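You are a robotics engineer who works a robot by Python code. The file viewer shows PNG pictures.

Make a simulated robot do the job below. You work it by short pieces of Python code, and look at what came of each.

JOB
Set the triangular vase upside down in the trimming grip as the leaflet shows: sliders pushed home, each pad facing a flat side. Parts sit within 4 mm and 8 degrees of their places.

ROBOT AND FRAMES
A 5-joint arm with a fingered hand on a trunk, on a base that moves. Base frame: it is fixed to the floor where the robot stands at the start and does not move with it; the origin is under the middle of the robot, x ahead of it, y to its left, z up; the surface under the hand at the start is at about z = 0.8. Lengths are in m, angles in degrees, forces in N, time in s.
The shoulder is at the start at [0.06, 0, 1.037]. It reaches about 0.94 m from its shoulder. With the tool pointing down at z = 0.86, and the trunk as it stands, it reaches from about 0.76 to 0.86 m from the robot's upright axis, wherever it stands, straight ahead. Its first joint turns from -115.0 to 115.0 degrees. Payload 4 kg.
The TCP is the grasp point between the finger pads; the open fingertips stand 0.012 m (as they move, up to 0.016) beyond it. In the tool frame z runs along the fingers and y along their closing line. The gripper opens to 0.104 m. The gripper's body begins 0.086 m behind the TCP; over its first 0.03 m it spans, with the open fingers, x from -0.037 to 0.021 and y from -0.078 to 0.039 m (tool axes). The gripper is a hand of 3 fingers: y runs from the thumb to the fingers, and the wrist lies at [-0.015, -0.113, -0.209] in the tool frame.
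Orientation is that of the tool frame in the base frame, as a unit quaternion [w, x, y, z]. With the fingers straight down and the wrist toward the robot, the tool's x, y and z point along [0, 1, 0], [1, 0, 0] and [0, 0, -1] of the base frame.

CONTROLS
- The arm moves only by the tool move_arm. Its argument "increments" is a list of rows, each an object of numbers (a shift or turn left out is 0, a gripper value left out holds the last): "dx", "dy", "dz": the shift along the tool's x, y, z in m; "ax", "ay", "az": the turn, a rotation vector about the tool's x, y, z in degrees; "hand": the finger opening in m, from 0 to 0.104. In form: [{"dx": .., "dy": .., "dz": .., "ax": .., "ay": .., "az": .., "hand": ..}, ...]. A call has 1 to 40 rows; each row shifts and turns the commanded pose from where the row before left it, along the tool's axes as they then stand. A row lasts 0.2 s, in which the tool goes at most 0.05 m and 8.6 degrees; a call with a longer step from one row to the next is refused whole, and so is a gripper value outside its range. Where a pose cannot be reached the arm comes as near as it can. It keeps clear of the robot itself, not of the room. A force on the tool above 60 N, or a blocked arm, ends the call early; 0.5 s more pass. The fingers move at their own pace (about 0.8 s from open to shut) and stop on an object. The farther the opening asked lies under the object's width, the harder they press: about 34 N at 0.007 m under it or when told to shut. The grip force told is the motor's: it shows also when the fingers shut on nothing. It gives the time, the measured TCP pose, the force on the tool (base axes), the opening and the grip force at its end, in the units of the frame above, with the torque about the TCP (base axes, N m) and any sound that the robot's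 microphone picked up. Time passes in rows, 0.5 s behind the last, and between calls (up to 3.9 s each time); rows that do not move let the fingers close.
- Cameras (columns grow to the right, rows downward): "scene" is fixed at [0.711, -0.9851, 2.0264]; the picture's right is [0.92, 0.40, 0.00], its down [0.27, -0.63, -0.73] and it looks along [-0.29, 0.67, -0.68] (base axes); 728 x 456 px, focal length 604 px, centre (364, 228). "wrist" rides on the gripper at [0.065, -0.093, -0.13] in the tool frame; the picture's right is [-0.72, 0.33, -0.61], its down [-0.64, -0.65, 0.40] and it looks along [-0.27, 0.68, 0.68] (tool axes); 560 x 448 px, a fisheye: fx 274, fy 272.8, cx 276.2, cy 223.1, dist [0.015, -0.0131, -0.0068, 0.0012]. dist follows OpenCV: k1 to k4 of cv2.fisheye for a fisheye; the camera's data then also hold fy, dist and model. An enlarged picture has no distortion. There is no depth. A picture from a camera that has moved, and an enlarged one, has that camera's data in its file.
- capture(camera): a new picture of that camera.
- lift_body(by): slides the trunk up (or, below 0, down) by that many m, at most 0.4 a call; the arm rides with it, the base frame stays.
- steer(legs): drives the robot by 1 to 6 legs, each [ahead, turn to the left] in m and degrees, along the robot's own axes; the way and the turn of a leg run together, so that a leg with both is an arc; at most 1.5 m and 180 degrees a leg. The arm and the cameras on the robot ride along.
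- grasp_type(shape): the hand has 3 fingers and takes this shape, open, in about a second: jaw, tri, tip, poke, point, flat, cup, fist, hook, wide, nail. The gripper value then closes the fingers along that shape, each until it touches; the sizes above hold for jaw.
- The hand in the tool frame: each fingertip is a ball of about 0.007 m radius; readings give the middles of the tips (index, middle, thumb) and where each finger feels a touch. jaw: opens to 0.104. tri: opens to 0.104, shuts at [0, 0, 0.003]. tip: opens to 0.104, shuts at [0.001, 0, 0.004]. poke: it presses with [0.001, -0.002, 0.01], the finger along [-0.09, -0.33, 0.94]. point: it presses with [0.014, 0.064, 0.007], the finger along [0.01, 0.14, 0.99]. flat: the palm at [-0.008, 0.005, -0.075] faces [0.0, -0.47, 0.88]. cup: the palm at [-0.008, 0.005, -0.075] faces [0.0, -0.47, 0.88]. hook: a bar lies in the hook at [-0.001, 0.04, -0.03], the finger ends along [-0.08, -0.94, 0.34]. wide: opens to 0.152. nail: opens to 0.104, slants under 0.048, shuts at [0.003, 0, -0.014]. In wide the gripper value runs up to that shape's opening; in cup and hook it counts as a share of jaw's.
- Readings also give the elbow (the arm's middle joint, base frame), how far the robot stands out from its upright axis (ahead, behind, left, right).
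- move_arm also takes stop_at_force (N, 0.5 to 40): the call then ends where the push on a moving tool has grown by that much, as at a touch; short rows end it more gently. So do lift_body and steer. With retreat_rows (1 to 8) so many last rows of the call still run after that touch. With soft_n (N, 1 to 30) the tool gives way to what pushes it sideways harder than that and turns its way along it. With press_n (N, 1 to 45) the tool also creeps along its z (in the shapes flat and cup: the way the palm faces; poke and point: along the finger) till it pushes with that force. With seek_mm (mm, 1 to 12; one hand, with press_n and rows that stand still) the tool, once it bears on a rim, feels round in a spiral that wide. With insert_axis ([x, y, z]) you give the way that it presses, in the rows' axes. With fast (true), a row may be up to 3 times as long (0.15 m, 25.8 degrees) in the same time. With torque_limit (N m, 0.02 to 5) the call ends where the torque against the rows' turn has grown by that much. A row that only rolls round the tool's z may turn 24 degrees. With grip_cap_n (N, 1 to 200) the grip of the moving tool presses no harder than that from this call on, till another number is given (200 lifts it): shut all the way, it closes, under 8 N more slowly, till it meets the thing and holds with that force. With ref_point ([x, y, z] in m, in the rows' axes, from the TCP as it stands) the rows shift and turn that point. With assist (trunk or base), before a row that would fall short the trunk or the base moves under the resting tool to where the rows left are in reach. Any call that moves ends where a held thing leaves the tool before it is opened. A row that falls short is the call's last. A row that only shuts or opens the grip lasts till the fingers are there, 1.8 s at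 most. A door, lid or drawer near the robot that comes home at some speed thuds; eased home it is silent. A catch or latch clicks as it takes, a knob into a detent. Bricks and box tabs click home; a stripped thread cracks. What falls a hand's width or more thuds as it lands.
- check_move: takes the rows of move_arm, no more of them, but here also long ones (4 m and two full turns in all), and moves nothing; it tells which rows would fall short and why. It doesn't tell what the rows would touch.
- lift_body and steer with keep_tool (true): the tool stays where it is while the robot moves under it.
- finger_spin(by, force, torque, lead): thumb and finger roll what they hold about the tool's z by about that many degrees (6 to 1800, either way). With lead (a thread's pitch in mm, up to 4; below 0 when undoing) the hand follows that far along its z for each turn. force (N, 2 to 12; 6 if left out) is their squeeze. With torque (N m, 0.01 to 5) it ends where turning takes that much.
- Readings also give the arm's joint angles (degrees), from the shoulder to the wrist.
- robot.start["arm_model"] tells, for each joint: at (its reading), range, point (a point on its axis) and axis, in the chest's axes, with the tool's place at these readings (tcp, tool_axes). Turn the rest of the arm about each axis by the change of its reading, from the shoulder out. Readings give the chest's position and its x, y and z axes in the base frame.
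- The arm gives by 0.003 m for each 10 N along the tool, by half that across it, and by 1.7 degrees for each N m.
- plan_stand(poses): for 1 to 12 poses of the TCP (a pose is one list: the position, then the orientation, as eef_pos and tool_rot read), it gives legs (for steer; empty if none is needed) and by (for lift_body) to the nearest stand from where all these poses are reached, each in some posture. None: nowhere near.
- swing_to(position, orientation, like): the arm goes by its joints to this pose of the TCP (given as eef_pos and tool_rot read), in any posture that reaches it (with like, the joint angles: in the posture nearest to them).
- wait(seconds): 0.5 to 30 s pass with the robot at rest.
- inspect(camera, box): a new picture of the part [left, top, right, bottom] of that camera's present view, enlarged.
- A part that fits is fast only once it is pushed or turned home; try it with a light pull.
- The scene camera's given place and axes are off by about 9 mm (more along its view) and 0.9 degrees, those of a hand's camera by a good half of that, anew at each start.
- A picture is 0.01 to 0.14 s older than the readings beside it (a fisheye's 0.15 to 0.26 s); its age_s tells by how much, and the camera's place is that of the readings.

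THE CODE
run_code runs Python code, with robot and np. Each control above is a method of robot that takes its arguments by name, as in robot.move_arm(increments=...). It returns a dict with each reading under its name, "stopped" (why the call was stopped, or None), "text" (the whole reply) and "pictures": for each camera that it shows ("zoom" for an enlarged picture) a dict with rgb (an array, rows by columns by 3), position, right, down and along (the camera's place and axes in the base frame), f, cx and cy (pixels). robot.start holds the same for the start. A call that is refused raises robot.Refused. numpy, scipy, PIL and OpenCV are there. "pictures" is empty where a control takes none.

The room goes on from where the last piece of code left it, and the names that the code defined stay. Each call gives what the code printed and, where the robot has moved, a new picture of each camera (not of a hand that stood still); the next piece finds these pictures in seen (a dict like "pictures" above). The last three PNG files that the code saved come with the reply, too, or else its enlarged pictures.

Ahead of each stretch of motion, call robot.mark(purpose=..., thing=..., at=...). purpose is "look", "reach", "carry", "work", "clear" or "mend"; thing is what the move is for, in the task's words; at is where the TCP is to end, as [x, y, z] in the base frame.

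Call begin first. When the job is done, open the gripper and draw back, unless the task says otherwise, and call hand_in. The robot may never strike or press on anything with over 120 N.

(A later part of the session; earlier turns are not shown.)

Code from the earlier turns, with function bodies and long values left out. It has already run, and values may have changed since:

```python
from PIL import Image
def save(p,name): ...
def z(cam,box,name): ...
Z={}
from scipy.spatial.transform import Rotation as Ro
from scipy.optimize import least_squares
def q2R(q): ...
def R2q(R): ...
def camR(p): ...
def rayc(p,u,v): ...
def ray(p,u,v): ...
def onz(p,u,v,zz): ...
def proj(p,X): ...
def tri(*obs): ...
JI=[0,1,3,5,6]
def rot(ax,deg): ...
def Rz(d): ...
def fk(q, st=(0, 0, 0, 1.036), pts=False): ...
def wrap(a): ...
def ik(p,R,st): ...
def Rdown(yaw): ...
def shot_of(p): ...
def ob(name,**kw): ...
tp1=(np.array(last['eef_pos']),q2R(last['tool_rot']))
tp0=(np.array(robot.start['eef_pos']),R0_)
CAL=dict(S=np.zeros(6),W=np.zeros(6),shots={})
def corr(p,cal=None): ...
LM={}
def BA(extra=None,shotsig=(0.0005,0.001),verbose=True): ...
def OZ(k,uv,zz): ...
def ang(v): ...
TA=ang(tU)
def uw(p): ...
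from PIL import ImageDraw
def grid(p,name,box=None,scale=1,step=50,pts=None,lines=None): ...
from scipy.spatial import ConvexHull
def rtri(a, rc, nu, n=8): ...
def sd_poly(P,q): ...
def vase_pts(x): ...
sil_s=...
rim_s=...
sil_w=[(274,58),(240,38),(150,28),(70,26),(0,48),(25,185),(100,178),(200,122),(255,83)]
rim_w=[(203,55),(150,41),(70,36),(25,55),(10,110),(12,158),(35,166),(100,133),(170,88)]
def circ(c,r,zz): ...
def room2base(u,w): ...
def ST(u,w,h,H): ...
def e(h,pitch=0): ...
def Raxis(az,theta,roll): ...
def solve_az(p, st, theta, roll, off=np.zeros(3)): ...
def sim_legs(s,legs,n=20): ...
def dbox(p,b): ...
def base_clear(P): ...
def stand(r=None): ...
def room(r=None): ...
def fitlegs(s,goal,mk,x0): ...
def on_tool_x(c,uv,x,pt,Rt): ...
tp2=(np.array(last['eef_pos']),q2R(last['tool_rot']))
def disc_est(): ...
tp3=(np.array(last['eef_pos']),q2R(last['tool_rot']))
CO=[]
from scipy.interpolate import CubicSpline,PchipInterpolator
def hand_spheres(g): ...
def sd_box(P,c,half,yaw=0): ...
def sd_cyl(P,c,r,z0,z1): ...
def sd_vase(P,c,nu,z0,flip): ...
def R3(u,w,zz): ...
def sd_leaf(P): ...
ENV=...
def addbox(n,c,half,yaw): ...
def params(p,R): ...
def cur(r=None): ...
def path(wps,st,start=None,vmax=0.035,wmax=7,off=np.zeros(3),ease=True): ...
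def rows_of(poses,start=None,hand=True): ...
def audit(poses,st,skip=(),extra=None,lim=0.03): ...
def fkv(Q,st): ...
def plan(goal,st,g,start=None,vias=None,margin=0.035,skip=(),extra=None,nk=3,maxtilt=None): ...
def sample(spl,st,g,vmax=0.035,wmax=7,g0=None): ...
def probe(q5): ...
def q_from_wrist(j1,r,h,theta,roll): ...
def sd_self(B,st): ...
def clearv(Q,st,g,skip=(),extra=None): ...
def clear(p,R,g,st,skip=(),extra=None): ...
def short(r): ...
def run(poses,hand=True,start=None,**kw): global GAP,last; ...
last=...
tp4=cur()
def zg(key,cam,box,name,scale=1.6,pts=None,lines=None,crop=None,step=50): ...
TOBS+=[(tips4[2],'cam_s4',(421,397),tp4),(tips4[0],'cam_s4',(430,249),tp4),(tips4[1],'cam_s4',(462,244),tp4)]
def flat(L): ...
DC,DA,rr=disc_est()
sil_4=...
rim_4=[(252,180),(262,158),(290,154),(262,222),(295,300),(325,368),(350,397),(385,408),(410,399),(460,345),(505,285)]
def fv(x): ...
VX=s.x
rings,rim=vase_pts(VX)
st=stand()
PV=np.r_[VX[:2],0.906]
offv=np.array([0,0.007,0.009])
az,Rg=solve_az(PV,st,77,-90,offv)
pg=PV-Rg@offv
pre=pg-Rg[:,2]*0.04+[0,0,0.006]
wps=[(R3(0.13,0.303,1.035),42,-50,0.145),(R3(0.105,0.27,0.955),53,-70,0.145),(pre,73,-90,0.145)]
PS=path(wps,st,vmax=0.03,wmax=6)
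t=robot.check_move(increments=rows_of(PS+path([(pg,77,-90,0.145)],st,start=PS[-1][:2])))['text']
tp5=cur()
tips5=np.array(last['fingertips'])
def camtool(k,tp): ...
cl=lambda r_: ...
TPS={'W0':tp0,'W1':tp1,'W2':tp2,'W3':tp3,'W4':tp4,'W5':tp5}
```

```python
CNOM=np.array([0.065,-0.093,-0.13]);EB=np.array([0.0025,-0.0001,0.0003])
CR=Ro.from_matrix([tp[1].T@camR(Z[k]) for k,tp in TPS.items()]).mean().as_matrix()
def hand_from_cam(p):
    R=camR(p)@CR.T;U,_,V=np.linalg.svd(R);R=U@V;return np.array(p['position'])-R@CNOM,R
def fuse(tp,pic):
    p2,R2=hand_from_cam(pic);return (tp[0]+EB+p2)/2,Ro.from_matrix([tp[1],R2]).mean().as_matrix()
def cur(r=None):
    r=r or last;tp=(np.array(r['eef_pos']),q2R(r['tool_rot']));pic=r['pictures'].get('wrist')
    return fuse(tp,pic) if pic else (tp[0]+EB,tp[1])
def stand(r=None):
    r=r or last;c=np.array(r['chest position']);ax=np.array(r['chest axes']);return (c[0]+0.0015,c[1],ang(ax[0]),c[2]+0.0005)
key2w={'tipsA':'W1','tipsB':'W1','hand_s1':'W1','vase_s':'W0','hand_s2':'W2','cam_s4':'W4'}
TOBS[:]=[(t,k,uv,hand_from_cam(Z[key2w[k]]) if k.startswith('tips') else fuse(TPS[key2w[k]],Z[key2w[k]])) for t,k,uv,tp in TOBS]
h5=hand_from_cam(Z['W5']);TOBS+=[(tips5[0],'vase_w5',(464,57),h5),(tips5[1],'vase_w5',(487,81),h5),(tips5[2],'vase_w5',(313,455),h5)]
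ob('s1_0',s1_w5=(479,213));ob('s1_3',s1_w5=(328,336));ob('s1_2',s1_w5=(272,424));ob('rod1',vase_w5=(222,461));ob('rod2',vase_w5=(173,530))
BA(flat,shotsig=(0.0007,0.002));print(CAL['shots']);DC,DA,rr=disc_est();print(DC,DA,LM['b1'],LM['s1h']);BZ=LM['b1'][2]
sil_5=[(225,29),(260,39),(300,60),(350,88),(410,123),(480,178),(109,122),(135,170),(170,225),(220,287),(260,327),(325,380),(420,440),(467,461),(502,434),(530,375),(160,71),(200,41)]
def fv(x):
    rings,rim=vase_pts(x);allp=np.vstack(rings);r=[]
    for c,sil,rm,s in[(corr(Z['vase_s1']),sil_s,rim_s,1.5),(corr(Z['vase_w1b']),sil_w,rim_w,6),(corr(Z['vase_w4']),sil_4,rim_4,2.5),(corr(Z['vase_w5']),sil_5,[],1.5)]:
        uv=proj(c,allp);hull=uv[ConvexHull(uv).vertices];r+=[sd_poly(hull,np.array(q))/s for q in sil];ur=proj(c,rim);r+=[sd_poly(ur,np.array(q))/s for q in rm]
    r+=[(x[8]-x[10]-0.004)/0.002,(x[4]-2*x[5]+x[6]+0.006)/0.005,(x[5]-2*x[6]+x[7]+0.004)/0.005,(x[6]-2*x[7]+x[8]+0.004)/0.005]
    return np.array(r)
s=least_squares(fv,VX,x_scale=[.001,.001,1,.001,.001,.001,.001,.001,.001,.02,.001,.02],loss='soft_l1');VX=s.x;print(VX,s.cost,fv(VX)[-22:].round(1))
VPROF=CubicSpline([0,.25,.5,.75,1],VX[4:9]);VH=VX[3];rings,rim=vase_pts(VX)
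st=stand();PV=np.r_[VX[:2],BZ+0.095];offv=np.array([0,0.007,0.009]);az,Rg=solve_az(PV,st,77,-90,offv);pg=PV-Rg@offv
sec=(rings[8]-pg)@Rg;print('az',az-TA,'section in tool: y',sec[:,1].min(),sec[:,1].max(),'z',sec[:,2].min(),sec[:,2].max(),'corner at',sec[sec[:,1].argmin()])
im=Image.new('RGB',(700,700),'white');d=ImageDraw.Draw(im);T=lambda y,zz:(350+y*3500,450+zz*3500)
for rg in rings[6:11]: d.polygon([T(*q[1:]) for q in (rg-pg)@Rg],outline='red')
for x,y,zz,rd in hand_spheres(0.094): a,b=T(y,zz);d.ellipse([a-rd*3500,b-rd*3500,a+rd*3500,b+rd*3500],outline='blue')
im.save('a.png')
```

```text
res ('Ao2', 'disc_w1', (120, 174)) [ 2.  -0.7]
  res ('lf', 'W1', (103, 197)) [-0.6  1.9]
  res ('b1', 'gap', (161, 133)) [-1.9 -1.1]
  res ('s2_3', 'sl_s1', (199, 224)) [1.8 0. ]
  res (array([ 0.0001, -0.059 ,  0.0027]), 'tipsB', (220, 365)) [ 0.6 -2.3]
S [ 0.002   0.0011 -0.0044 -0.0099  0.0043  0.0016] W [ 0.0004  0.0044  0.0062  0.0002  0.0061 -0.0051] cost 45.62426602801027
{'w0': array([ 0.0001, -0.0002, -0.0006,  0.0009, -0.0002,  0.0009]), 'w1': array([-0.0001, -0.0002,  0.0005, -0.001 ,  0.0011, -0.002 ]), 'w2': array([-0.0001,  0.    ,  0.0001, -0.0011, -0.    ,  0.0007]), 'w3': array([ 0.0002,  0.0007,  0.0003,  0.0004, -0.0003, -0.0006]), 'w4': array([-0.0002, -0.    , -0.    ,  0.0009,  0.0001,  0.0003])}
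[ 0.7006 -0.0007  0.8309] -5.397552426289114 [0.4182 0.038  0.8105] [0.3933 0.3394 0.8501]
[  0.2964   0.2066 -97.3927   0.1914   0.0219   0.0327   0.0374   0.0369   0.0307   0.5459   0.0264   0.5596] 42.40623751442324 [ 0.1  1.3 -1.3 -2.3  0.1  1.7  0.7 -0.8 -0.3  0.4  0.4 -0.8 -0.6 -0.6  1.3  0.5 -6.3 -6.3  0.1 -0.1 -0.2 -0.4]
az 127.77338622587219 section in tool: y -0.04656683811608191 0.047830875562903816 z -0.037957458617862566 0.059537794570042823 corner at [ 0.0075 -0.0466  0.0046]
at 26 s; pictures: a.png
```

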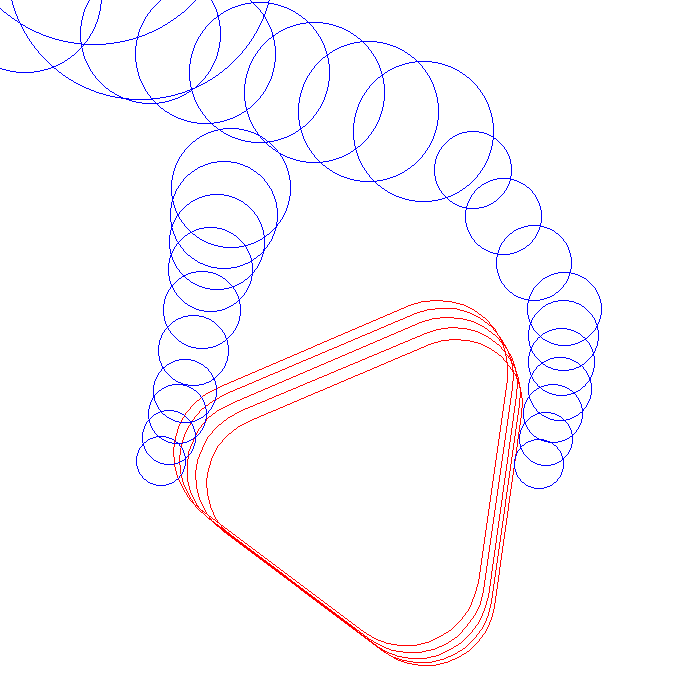

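```python
offv=np.array([0,0.007,0.005]);az,Rg=solve_az(PV,st,77,-90,offv);pg=PV-Rg@offv
GAP=0.145;PS=path([(pg,77,-90,0.122)],st,vmax=0.012);audit(PS,st,lim=0.02)
r=run(PS)
r=robot.move_arm(increments=[dict(hand=0.0)],grip_cap_n=6);short(r)
r=robot.move_arm(increments=[dict(hand=0.0),{}],grip_cap_n=22);short(r);last=r;GAP=0.0
```

```text
6 rows; joint margin 8.3 (0, array([ -86.,  100.,  113., -107.,  -90.])) near: {'self': (0.0071, 0), 'vase': (0.0046, 5)}
{'stopped': None, 'clock': 27.8, 'eef_pos': [0.2975, 0.1991, 0.9077], 'wrist_force': [-0.4, 0.7, 0.4], 'torque': [0.0, 0.0, -0.01], 'finger_gap': 0.1235, 'finger_force': 0.0, 'fingertips': [[0.0065, 0.0656, -0.0026], [-0.0115, 0.0679, -0.0014], [-0.0002, -0.066, -0.0025]], 'joint angles': [-82.5, 102.3, 0.0, 105.7, 0.0, -104.8, -89.9], 'chest position': [0.2535, -0.2334, 1.4143]} ["joints allow a turn about the tool's z of: [10.0, -10.0]"]
pos err mm [0.1 0.  0.6] rot err [-0.26  0.14  0.01]
{'stopped': None, 'clock': 29.3, 'eef_pos': [0.2982, 0.1996, 0.9055], 'wrist_force': [0.6, -0.1, 0.7], 'torque': [0.01, 0.03, 0.03], 'finger_gap': 0.097, 'finger_force': 6.4, 'fingertips': [[0.0056, 0.0606, 0.0032], [-0.0109, 0.049, 0.0034], [0.0, -0.0572, 0.003]], 'joint angles': [-82.4, 102.3, 0.0, 105.7, 0.0, -104.7, -89.9], 'chest position': [0.2534, -0.2334, 1.4143]} ['mean force: [-0.29, -0.27, 0.22]', 'touch: [-, [-0.0104, 0.0425, 0.0032], [-0.0011, -0.0492, -0.0011]]', "joints allow a turn about the tool's z of: [10.0, -10.0]"]
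{'stopped': None, 'clock': 30.9, 'eef_pos': [0.2985, 0.1993, 0.9058], 'wrist_force': [-0.3, -0.3, -0.3], 'torque': [-0.01, 0.08, 0.06], 'finger_gap': 0.0894, 'finger_force': 21.5, 'fingertips': [[0.0063, 0.057, 0.0034], [-0.0112, 0.0463, 0.0044], [0.0014, -0.0552, 0.0031]], 'joint angles': [-82.3, 102.2, 0.0, 105.8, 0.0, -104.8, -89.8], 'chest position': [0.2534, -0.2333, 1.4142]} ['mean force: [0.07, -0.72, 0.06]', 'touch: [[0.0078, 0.0459, -0.019], [-0.0117, 0.0417, 0.004], [-0.0001, -0.05, -0.0013]]', "joints allow a turn about the tool's z of: [10.0, -10.0]"]
at 31 s; pictures: scene, wrist
```

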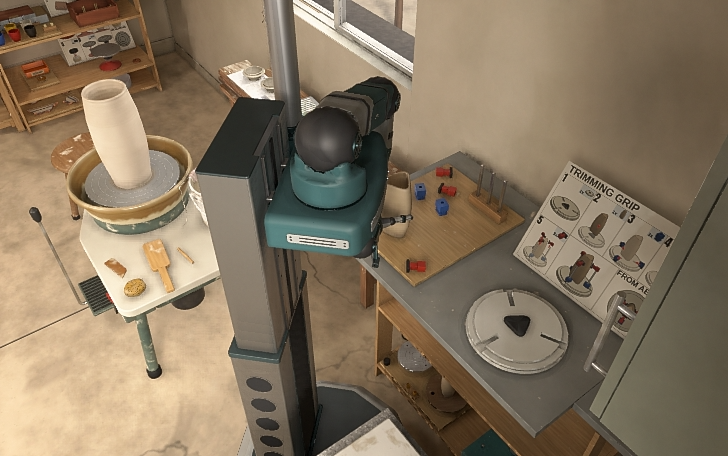

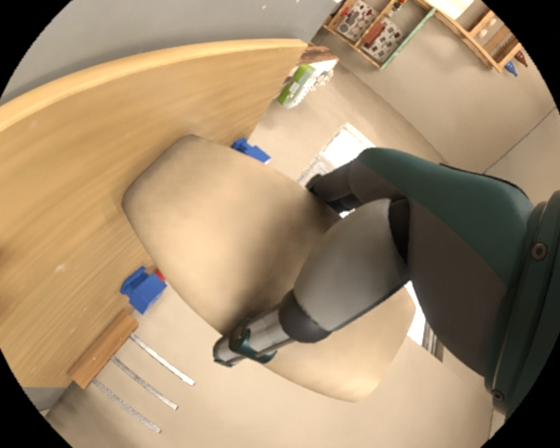

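```python
Z['W6']=seen['wrist'];h6=cur()
robot.mark(purpose='carry',thing='triangular vase',at=(h6[0]+[0,0,0.05]).round(3).tolist())
r=robot.lift_body(by=0.05);last=r;short(r)
r=robot.capture(camera='wrist');Z['W7']=r['pictures']['wrist'];h7=fuse((np.array(last['eef_pos']),q2R(last['tool_rot'])),Z['W7'])
# vase in tool frame, as predicted from before the lift
ringsT=[(r_-h6[0])@h6[1] for r_ in rings];hc=hand_from_cam(Z['W7'])
zg('vase_w7','wrist',[115,120,425,415],'a.png',1.8,lines=[cl(r_@hc[1].T+hc[0]) for r_ in ringsT[::4]])
zg('vase_s7','scene',[350,140,470,260],'b.png',1.3,lines=[cl(r_@h7[1].T+h7[0]) for r_ in ringsT[::4]])
```

```text
{'stopped': None, 'clock': 32.1, 'eef_pos': [0.2985, 0.1993, 0.9565], 'wrist_force': [0.2, -0.5, -5.2], 'torque': [-0.06, 0.01, 0.03], 'finger_gap': 0.0907, 'finger_force': 21.6, 'fingertips': [[0.007, 0.0561, 0.0023], [-0.0096, 0.0472, 0.0041], [-0.0003, -0.0547, 0.0035]], 'joint angles': [-82.3, 101.7, 0.0, 106.4, 0.0, -104.8, -89.9], 'chest position': [0.2525, -0.233, 1.462]} ['touch: [[0.0089, 0.0446, -0.0196], [-0.0103, 0.0418, 0.0035], [0.0004, -0.0498, 0.0014]]']
at 32 s; pictures: scene, wrist, a.png, b.png
```

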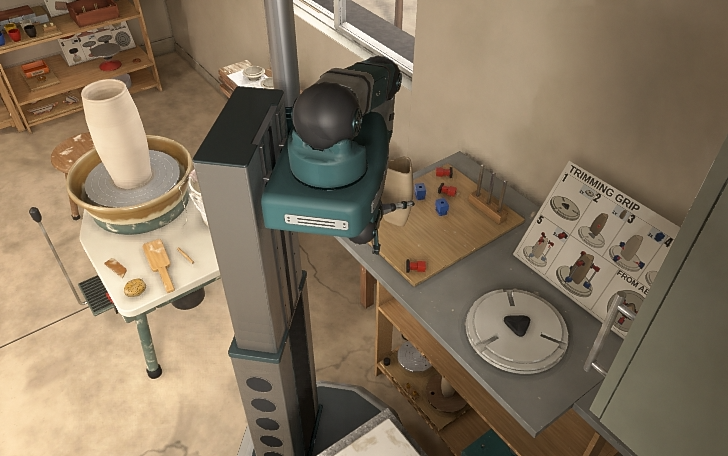

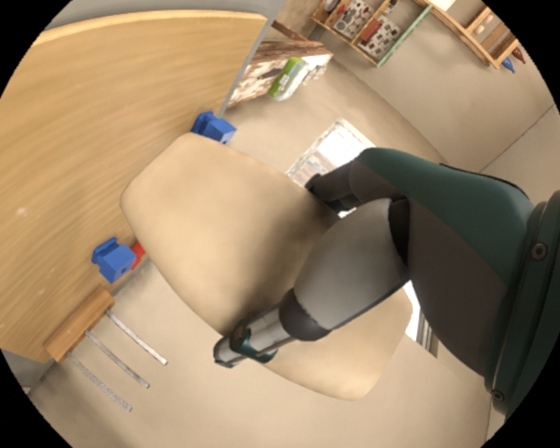

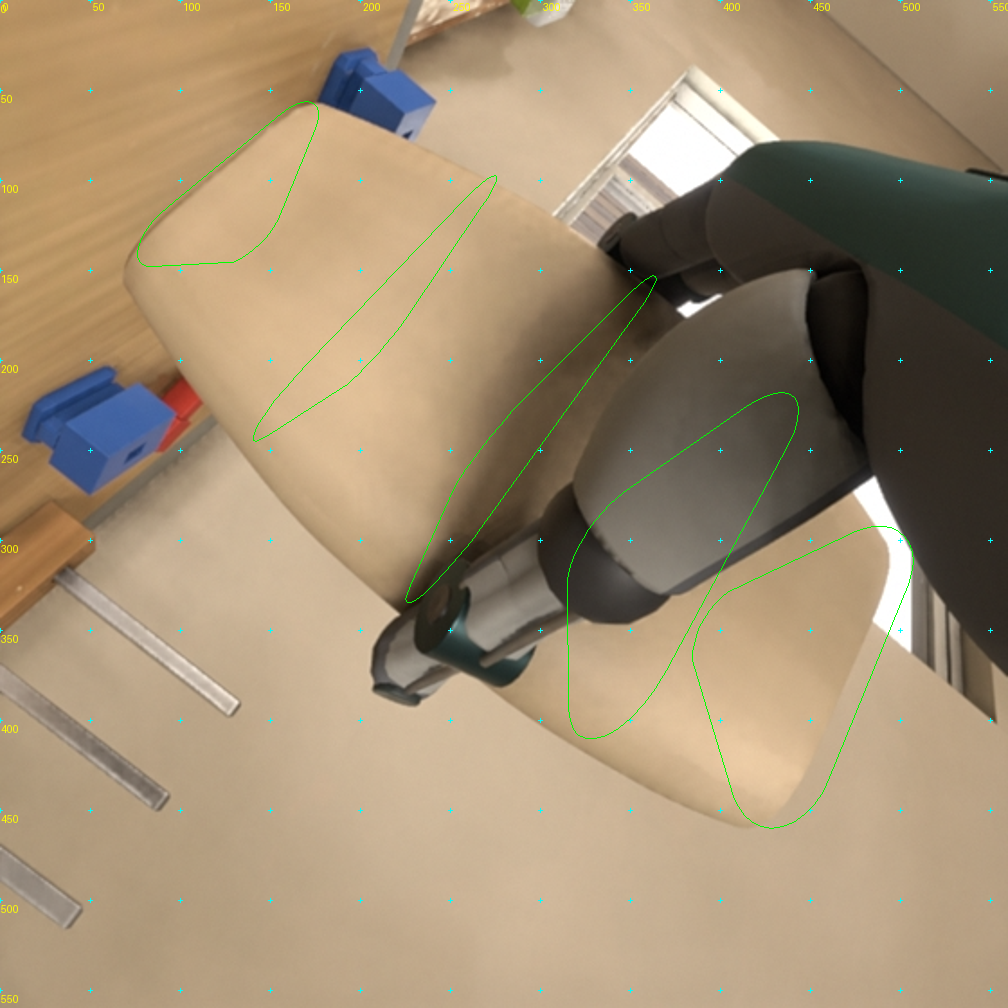

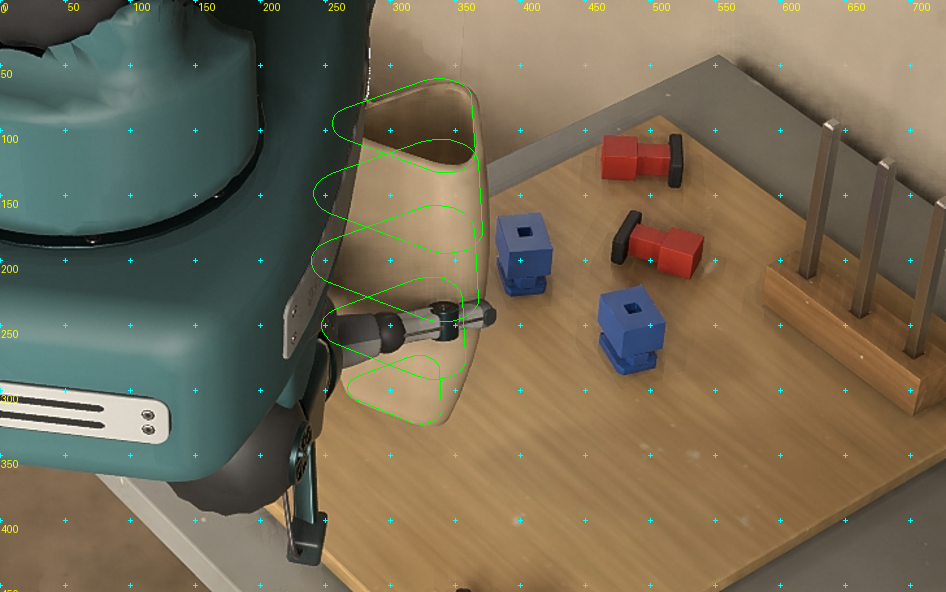

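```python
def vshape(s,nt=17):
    H=s[0];cs=CubicSpline([0,.25,.5,.75,1],s[1:6]);ks=CubicSpline([0,.5,1],s[6:9]);rg=[]
    for t in np.linspace(0,1,nt):
        a=float(cs(t));r_=rtri(a,float(ks(t))*a,0,12);rg.append(np.c_[r_,np.full(len(r_),t*H)])
    r_=rtri(s[9],s[10]*s[9],0,12);return rg,np.c_[r_,np.full(len(r_),H)]
def silres(c,pts,rim,R,t,sil,rm,sg):
    uv=proj(c,pts@R.T+t);hull=uv[ConvexHull(uv).vertices];ur=proj(c,rim@R.T+t)
    return [sd_poly(hull,np.array(q))/sg for q in sil]+[sd_poly(ur,np.array(q))/sg for q in rm]
sil_7=[(175,56),(165,60),(120,95),(85,125),(69,152),(90,195),(125,245),(165,295),(215,335),(290,395),(350,432),(400,455),(420,459),(440,440),(465,392),(490,328),(494,310),(485,290),(230,78),(280,103),(330,135)]
sil_s7=[(340,62),(362,68),(369,90),(375,140),(374,200),(364,260),(350,305),(340,324),(325,327),(290,313),(285,78),(310,68)];rim_s7=[(345,127),(360,120),(362,95),(355,72),(310,115)]
sil_5=sil_5[:-2]
VIEWS0=[('vase_s1',sil_s,rim_s,1.5),('vase_w1b',sil_w,rim_w,6),('vase_w4',sil_4,rim_4,2.5),('vase_w5',sil_5,[],1.5)]
CC={k:corr(Z[k]) for k in ['vase_s1','vase_w1b','vase_w4','vase_w5','vase_w7','vase_s7']}
Rv0=h6[1].T@Rz(VX[2]);tv0=h6[1].T@(np.r_[VX[:2],BZ]-h6[0])
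def inhand(x,Rv,tv):
    dR=Ro.from_rotvec(x[3:6]).as_matrix();return dR@Rv,dR@tv+x[:3]
def fv2(x):
    rg,rim=vshape(x[:11]);P=np.vstack(rg);r=[]
    for k,sil,rm,sg in VIEWS0: r+=silres(CC[k],P,rim,Rz(x[13]),np.r_[x[11:13],BZ],sil,rm,sg)
    Rv,tv=inhand(x[14:],Rv0,tv0)
    r+=silres(CC['vase_w7'],P,rim,hc[1]@Rv,hc[1]@tv+hc[0],sil_7,[],1.2)+silres(CC['vase_s7'],P,rim,h7[1]@Rv,h7[1]@tv+h7[0],sil_s7,rim_s7,1.5)
    return np.r_[r,(x[5]-x[9]-0.004)/0.002,x[14:17]/0.005,x[17:20]/0.06]
x0=np.r_[VX[3:9],[VX[9]]*3,VX[10:12],VX[:3],np.zeros(6)]
s=least_squares(fv2,x0,x_scale=np.r_[[.001]*6,[.02]*3,.001,.02,.001,.001,1,[.001]*3,[.01]*3],loss='soft_l1');VS=s.x[:11];print(s.x,s.cost,fv2(s.x)[-45:].round(1))
Rv,tv=inhand(s.x[14:],Rv0,tv0);print('in-hand turn (world deg)',np.degrees(h7[1]@s.x[17:20]),'shift',h7[1]@s.x[14:17])
VH=VS[0];VPROF=CubicSpline([0,.25,.5,.75,1],VS[1:6])
def vase_goal(st,Rv,tv,lift=0.0):
    # tool pose on the arm's manifold that has the vase upright, mouth down, over the boss
    m=Rv@np.array([0,0,VH])+tv;axis=Rv[:,2]
    f=lambda x:(solve_az(DC+[0,0,lift],st,x[0],x[1],m)[1]@axis)[:2]
    x=least_squares(f,[103,90]).x;az,R=solve_az(DC+[0,0,lift],st,x[0],x[1],m)
    return DC+[0,0,lift]-R@m,R,x,(ang(R@Rv[:,0])-DA+60)%120-60,m
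for pl in [(0.335,-0.27,0),(0.345,-0.3,0),(0.345,-0.35,0),(0.35,-0.4,0)]:
    st2=ST(*pl,1.3);p_,R_,x,ye,m=vase_goal(st2,Rv,tv);q,o,mm=ik(p_,R_,st2);print(pl,x.round(1),'yaw err',round(ye,1),None if q is None else q[JI].round(0),p_)
```

```text
[  0.1913   0.0198   0.0321   0.0372   0.0372   0.0307   0.3854   0.5397   0.5427   0.0263   0.5562   0.2964   0.2065 -97.4726   0.0012  -0.0017   0.0033
  -0.0178   0.0193  -0.0196] 57.02641120018803 [ 3.5 -1.9 -2.9 -3.3  0.2  0.7  0.6  3.5 -0.6 -0.1  0.2  0.9  0.8 -2.1  0.4 -1.5 -1.1 -0.1  0.6  0.8  1.3 -0.6 -0.6 -0.5 -0.  -1.4 -2.4 -1.4 -0.1 -0.  -0.5
  0.2  1.1  1.  -0.7 -0.6 -1.1 -0.4  0.2  0.2 -0.3  0.7 -0.3  0.3 -0.3]
in-hand turn (world deg) [-1.5499 -0.1674  1.0525] shift [ 0.0031  0.0016 -0.0016]
(0.335, -0.27, 0) [101.7  90.3] yaw err -3.6 [-69. 100.  71. -92.  90.] [ 0.6931 -0.0059  0.925 ]
(0.345, -0.3, 0) [101.7  90.3] yaw err -1.9 [-70. 101.  64. -87.  90.] [ 0.6932 -0.0062  0.925 ]
(0.345, -0.35, 0) [101.7  90.3] yaw err -0.6 [-72. 106.  49. -77.  90.] [ 0.6934 -0.0063  0.925 ]
(0.35, -0.4, 0) [101.7  90.3] yaw err 0.9 None [ 0.6935 -0.0065  0.925 ]
at 32 s; pictures: none, as the robot has not moved
```

```python
del ENV['vase']
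def vase_spheres(Rv,tv):
    S=[]
    for t in np.linspace(0.08,0.92,7):
        a=float(VPROF(t));rc=0.54*a
        for k in range(3): S.append([*(Rv@(2*(a-rc)*e(60+120*k)+[0,0,t*VH])+tv),rc])
    return np.array(S)
VSP=vase_spheres(Rv,tv)
addbox('s3',[0.2195,0.2995,0.83],[0.0175,0.014,0.02],49.4)
ENV['wheelpot']=lambda P:np.minimum(sd_cyl(P,R3(-0.6,-0.13,0),0.12,0,1.1),sd_cyl(P,R3(-0.6,-0.13,0),0.3,0,0.75))
print('pot',uw(OZ('S',(130,180),0.62)),uw(OZ('S',(105,92),0.95)))
def sweep(legs,g,extra=None,skip=()):
    P=sim_legs(room(),legs,12);q=ik(*cur(),stand())[0][JI][None];best={}
    for s_ in P:
        for k,v in clearv(q,ST(*s_,stand()[3]),g,skip,extra)[0].items(): best[k]=min(best.get(k,9),round(float(v[0]),3))
    print('end',P[-1].round(3),{k:float(v) for k,v in base_clear(P).items()},{k:v for k,v in best.items() if v<0.08})
l2=fitlegs(room(),np.array([0.33,-0.31,0]),lambda x:[[x[0],x[1]],[0,x[2]],[x[3],0]],[-0.3,40,-85,0.12]);print(np.round(l2,3));sweep(l2,0.09,VSP)
l3=fitlegs(room(),np.array([0.338,-0.31,0]),lambda x:[[x[0],x[1]],[x[2],x[3]]],[-0.4,45,0.2,-90]);print(np.round(l3,3));sweep(l3,0.09,VSP)
l4=fitlegs(room(),np.array([0.338,-0.31,0]),lambda x:[[x[0],0],[0,x[1]],[x[2],0]],[-0.33,-45,0.24]);print(np.round(l4,3));sweep(l4,0.09,VSP)
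```

```text
pot [-0.787 -0.169] [-0.848 -0.143]
[[ -0.271  38.821]
 [  0.    -83.9  ]
 [  0.108   0.   ]]
end [ 0.33 -0.31  0.  ] {'shelf': 0.092, 'counter': 0.027, 'wleg': 0.276, 'wtable': 0.262, 'table': 0.186, 'ctop': 0.055} {'self': 0.019, 'table': 0.061, 'board': 0.05, 's3': 0.051}
[[ -0.434  51.205]
 [  0.236 -96.285]]
end [ 0.338 -0.31  -0.   ] {'shelf': 0.092, 'counter': 0.026, 'wleg': 0.253, 'wtable': 0.271, 'table': 0.186, 'ctop': 0.055} {'self': 0.019, 'table': 0.061, 'board': 0.05, 's3': 0.05}
[[ -0.339   0.   ]
 [  0.    -45.08 ]
 [  0.24    0.   ]]
end [ 0.338 -0.31  -0.   ] {'shelf': 0.092, 'counter': 0.026, 'wleg': 0.197, 'wtable': 0.138, 'table': 0.186, 'ctop': 0.055} {'self': 0.019, 'table': 0.061, 'board': 0.05, 's3': 0.06}
at 32 s; pictures: none, as the robot has not moved
```

```python
robot.mark(purpose='carry',thing='triangular vase',at=[0.693,-0.006,0.95])
r=robot.steer(legs=[[-0.275,38.5],[0,-83.5],[0.118,0]]);last=r;short(r);print(room())
```

```text
{'stopped': None, 'clock': 39.3, 'eef_pos': [0.4691, -0.1756, 0.9564], 'wrist_force': [0.1, -0.3, -5.0], 'torque': [-0.01, 0.03, -0.02], 'finger_gap': 0.091, 'finger_force': 21.6, 'fingertips': [[0.0061, 0.0586, 0.0022], [-0.0095, 0.0457, 0.0036], [0.0011, -0.0558, 0.0037]], 'joint angles': [-82.3, 101.9, 0.0, 106.3, 0.0, -105.1, -89.9], 'chest position': [0.1276, -0.4438, 1.4621]} ['touch: [[0.0066, 0.044, -0.0181], [-0.0098, 0.041, 0.0042], [0.0004, -0.0506, 0.0016]]']
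(np.float64(0.338), np.float64(-0.315), np.float64(-0.7966938329747428))
at 39 s; pictures: scene, wrist
```

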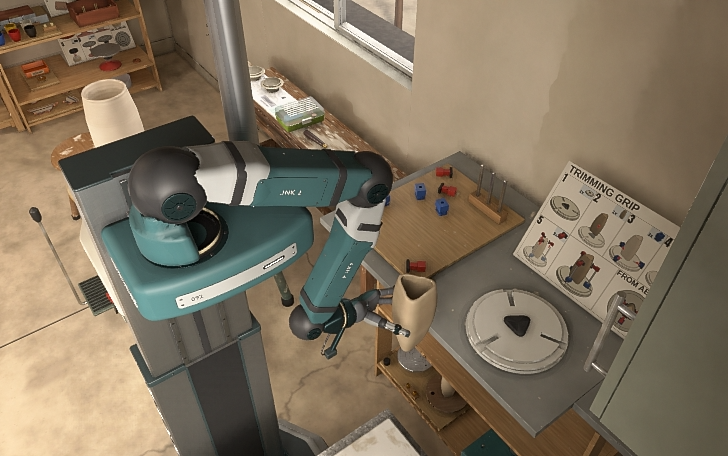

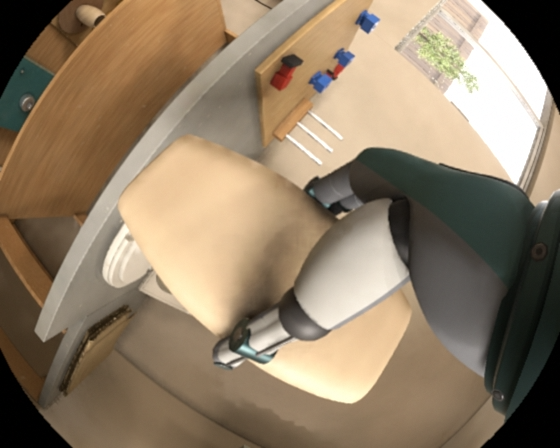

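```python
Z['W8']=seen['wrist'];Z['S8']=seen['scene'];st=stand()
Z['s3_s8']=robot.inspect(camera='scene',box=[365,180,415,220])['pictures']['zoom']
p_,R_,x,ye,m=vase_goal(st,Rv,tv,0.275);print(x,ye,p_)
p0,R0=cur();mid=(p0+p_)/2+[0,0,0.0]
GAP=0;PS=path([(mid,90,0,0),(p_,x[0],x[1],0)],st,vmax=0.03,wmax=6);audit(PS,st,extra=VSP,lim=0.08)
t=robot.check_move(increments=rows_of(PS,hand=False))['text'];print(t)
if 'every row' in t:
    rows=rows_of(PS,hand=False)
    r=robot.move_arm(increments=[dict(hand=0.0),{}]+rows,grip_cap_n=32);last=r;short(r)
```

```text
[101.7453  90.3302] -1.9880698580661686 [ 0.6932 -0.0061  1.2   ]
33 rows; joint margin 10.1 (0, array([ -82.,  101.,  106., -105.,  -88.])) near: {'self': (0.0199, 0)}
every row is in reach
fingertips at the last pose, as now bent (base frame): [[0.747, -0.018, 1.213], [0.737, -0.012, 1.196], [0.638, 0.01, 1.195]]
{'stopped': None, 'clock': 47.3, 'eef_pos': [0.6921, -0.0072, 1.1995], 'wrist_force': [0.5, 0.3, -4.9], 'torque': [-0.03, 0.04, 0.0], 'finger_gap': 0.092, 'finger_force': 31.7, 'fingertips': [[0.0047, 0.0579, 0.0032], [-0.0123, 0.0459, 0.0037], [-0.0004, -0.0542, 0.0032]], 'joint angles': [-71.2, 81.9, 0.0, 83.9, 0.0, -87.3, 90.1], 'chest position': [0.1295, -0.4442, 1.4613]} ['touch: [[0.0054, 0.046, -0.0178], [-0.0115, 0.0417, 0.0039], [-0.0028, -0.0494, 0.0031]]', "joints allow a turn about the tool's z of: [10.0, -10.0]"]
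at 47 s; pictures: scene, wrist, 209_zoom.png
```

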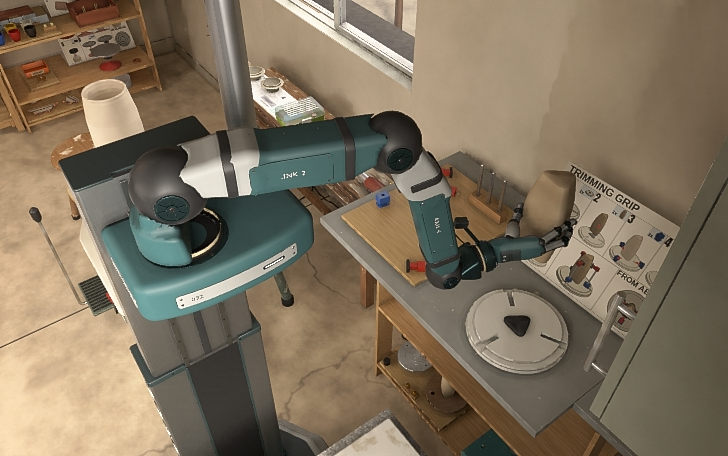

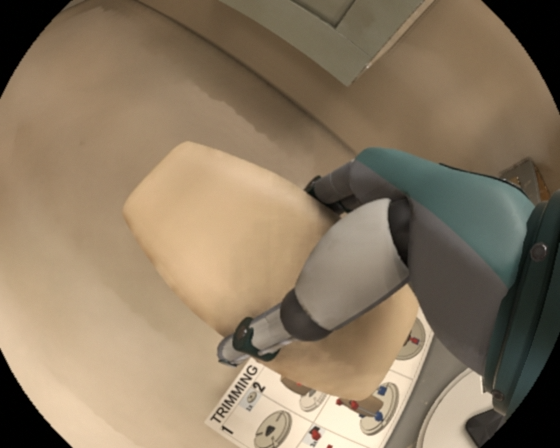

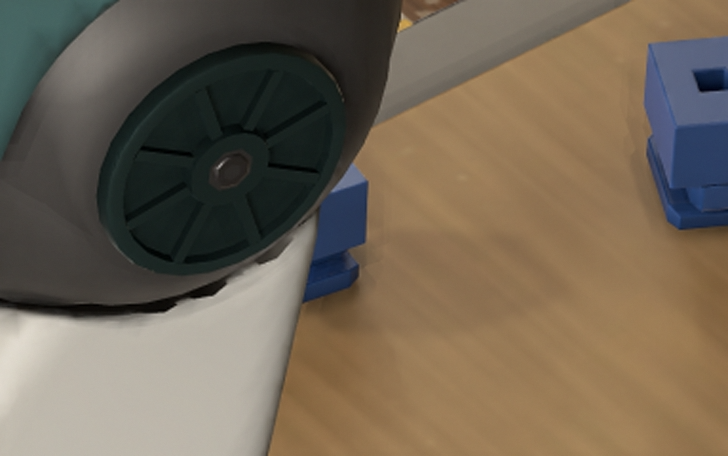

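```python
zg('s3_s9','scene',[360,183,406,215],'c.png',1.3)
r=robot.lift_body(by=-0.24);last=r;short(r)
r=robot.capture(camera='wrist');Z['W9']=r['pictures']['wrist'];h9=fuse((np.array(last['eef_pos']),q2R(last['tool_rot'])),Z['W9']);hc=hand_from_cam(Z['W9'])
rg,rimv=vshape(VS);inW=lambda r_,h:(r_@Rv.T+tv)@h[1].T+h[0]
boss=cl(np.c_[rtri(0.0245,0.013,DA,10)+DC[:2],np.full(30,DC[2])])
zg('vase_w9','wrist',[118,130,428,440],'a.png',1.8,lines=[cl(inW(r_,hc)) for r_ in rg[::4]]+[boss])
zg('vase_s9','scene',[465,235,585,365],'b.png',2,lines=[cl(inW(r_,h9)) for r_ in rg[::4]]+[boss],pts=[LM[n] for n in LM if n[0] in 'ABC'],crop=[130,0,600,456])
```

```text
{'stopped': None, 'clock': 51.3, 'eef_pos': [0.6909, -0.0071, 0.9602], 'wrist_force': [0.3, -0.9, -5.5], 'torque': [-0.01, 0.02, 0.0], 'finger_gap': 0.0914, 'finger_force': 31.3, 'fingertips': [[0.0047, 0.0579, 0.0032], [-0.0123, 0.0459, 0.0037], [-0.0004, -0.0542, 0.0032]], 'joint angles': [-71.2, 82.4, 0.0, 83.3, 0.0, -87.2, 90.1], 'chest position': [0.1295, -0.4432, 1.2247]} ['touch: [[0.0054, 0.0437, -0.0183], [-0.0114, 0.0419, 0.004], [-0.0018, -0.05, 0.0031]]']
at 51 s; pictures: scene, wrist, c.png, a.png, b.png
```

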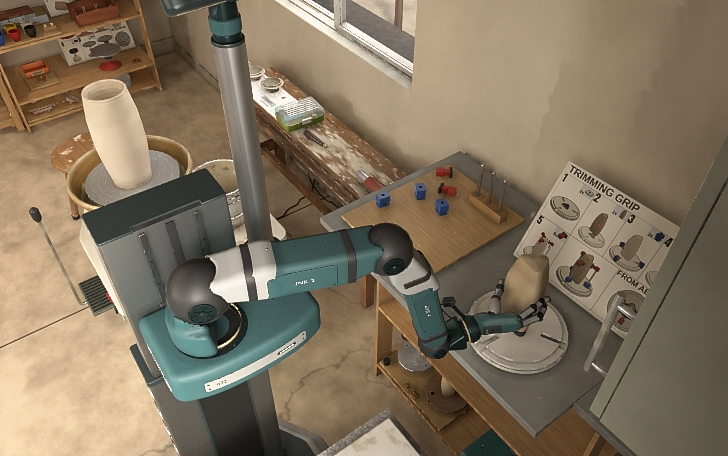

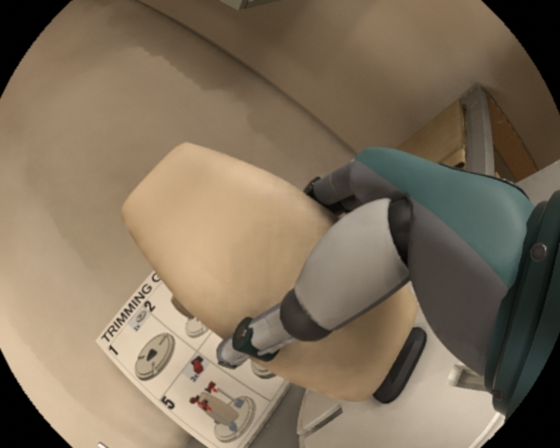

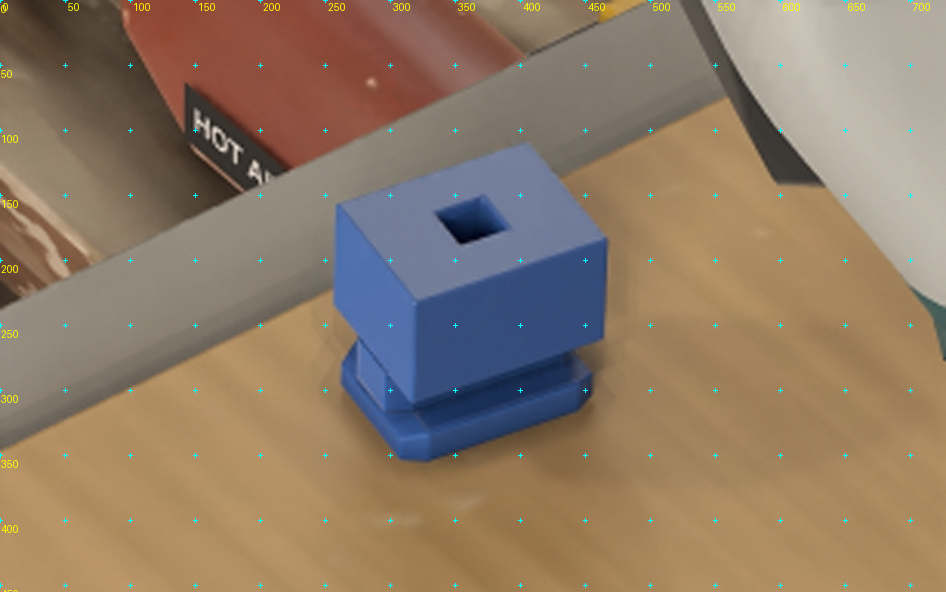

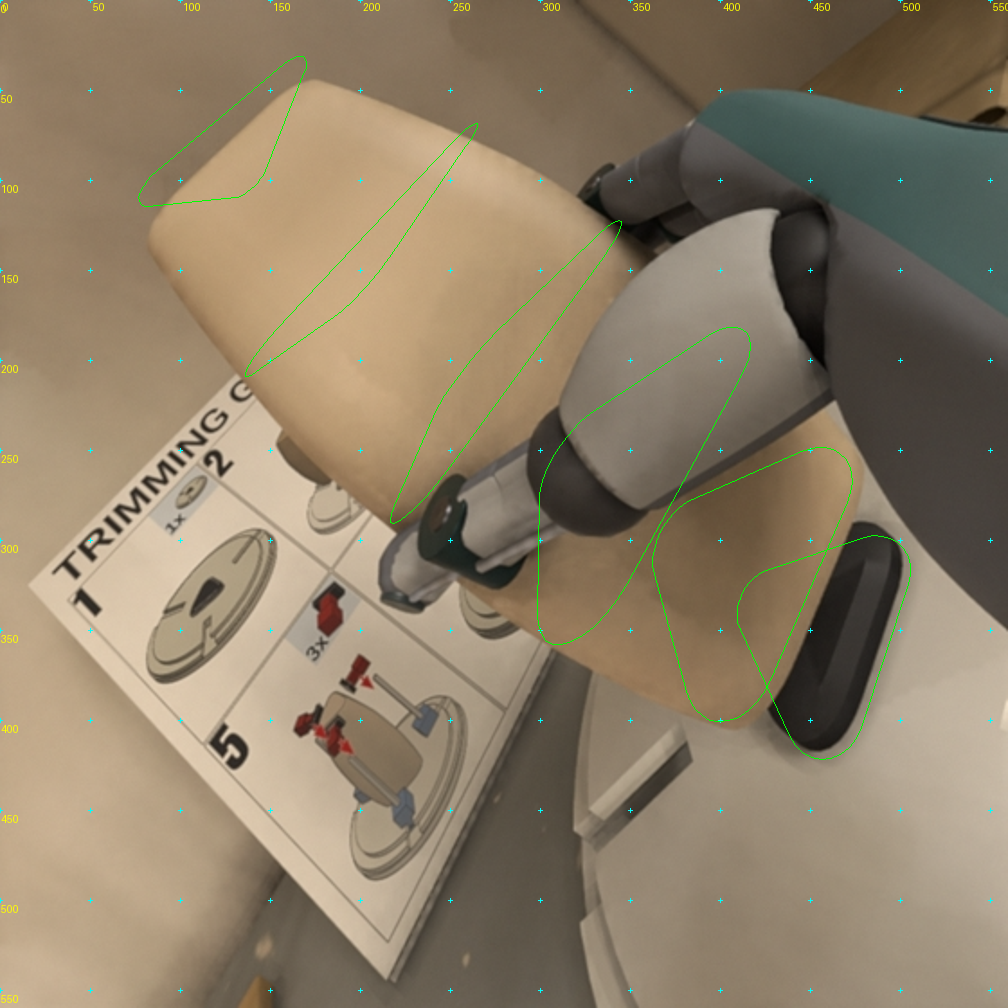

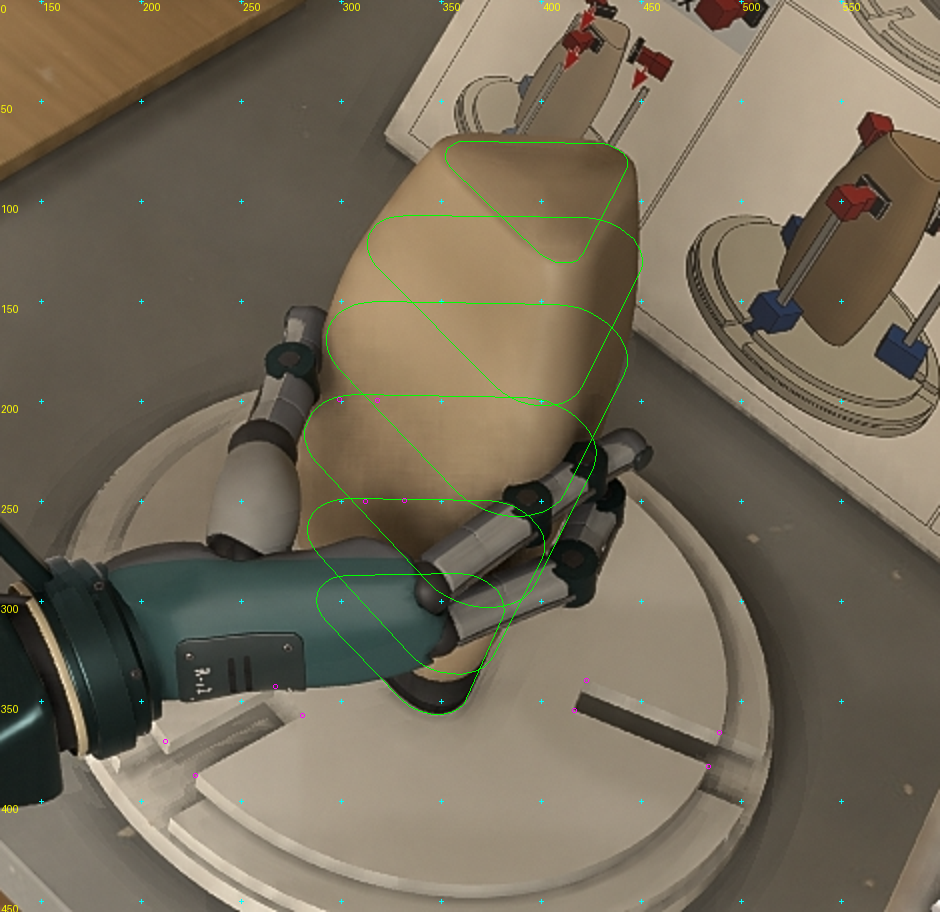

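```python
zg('mouth_w9','wrist',[295,300,445,448],'a.png',1.8,pts=[LM[n] for n in LM if n[0] in 'ABC'],lines=[boss])
zg('B_w9','wrist',[435,345,510,420],'b.png',1.3,pts=[LM[n] for n in LM if n[0] in 'ABC'])
grid(Z['vase_s9'],'c.png',[260,50,470,370],3.2,20)
```

```text
at 51 s; pictures: a.png, b.png, c.png
```

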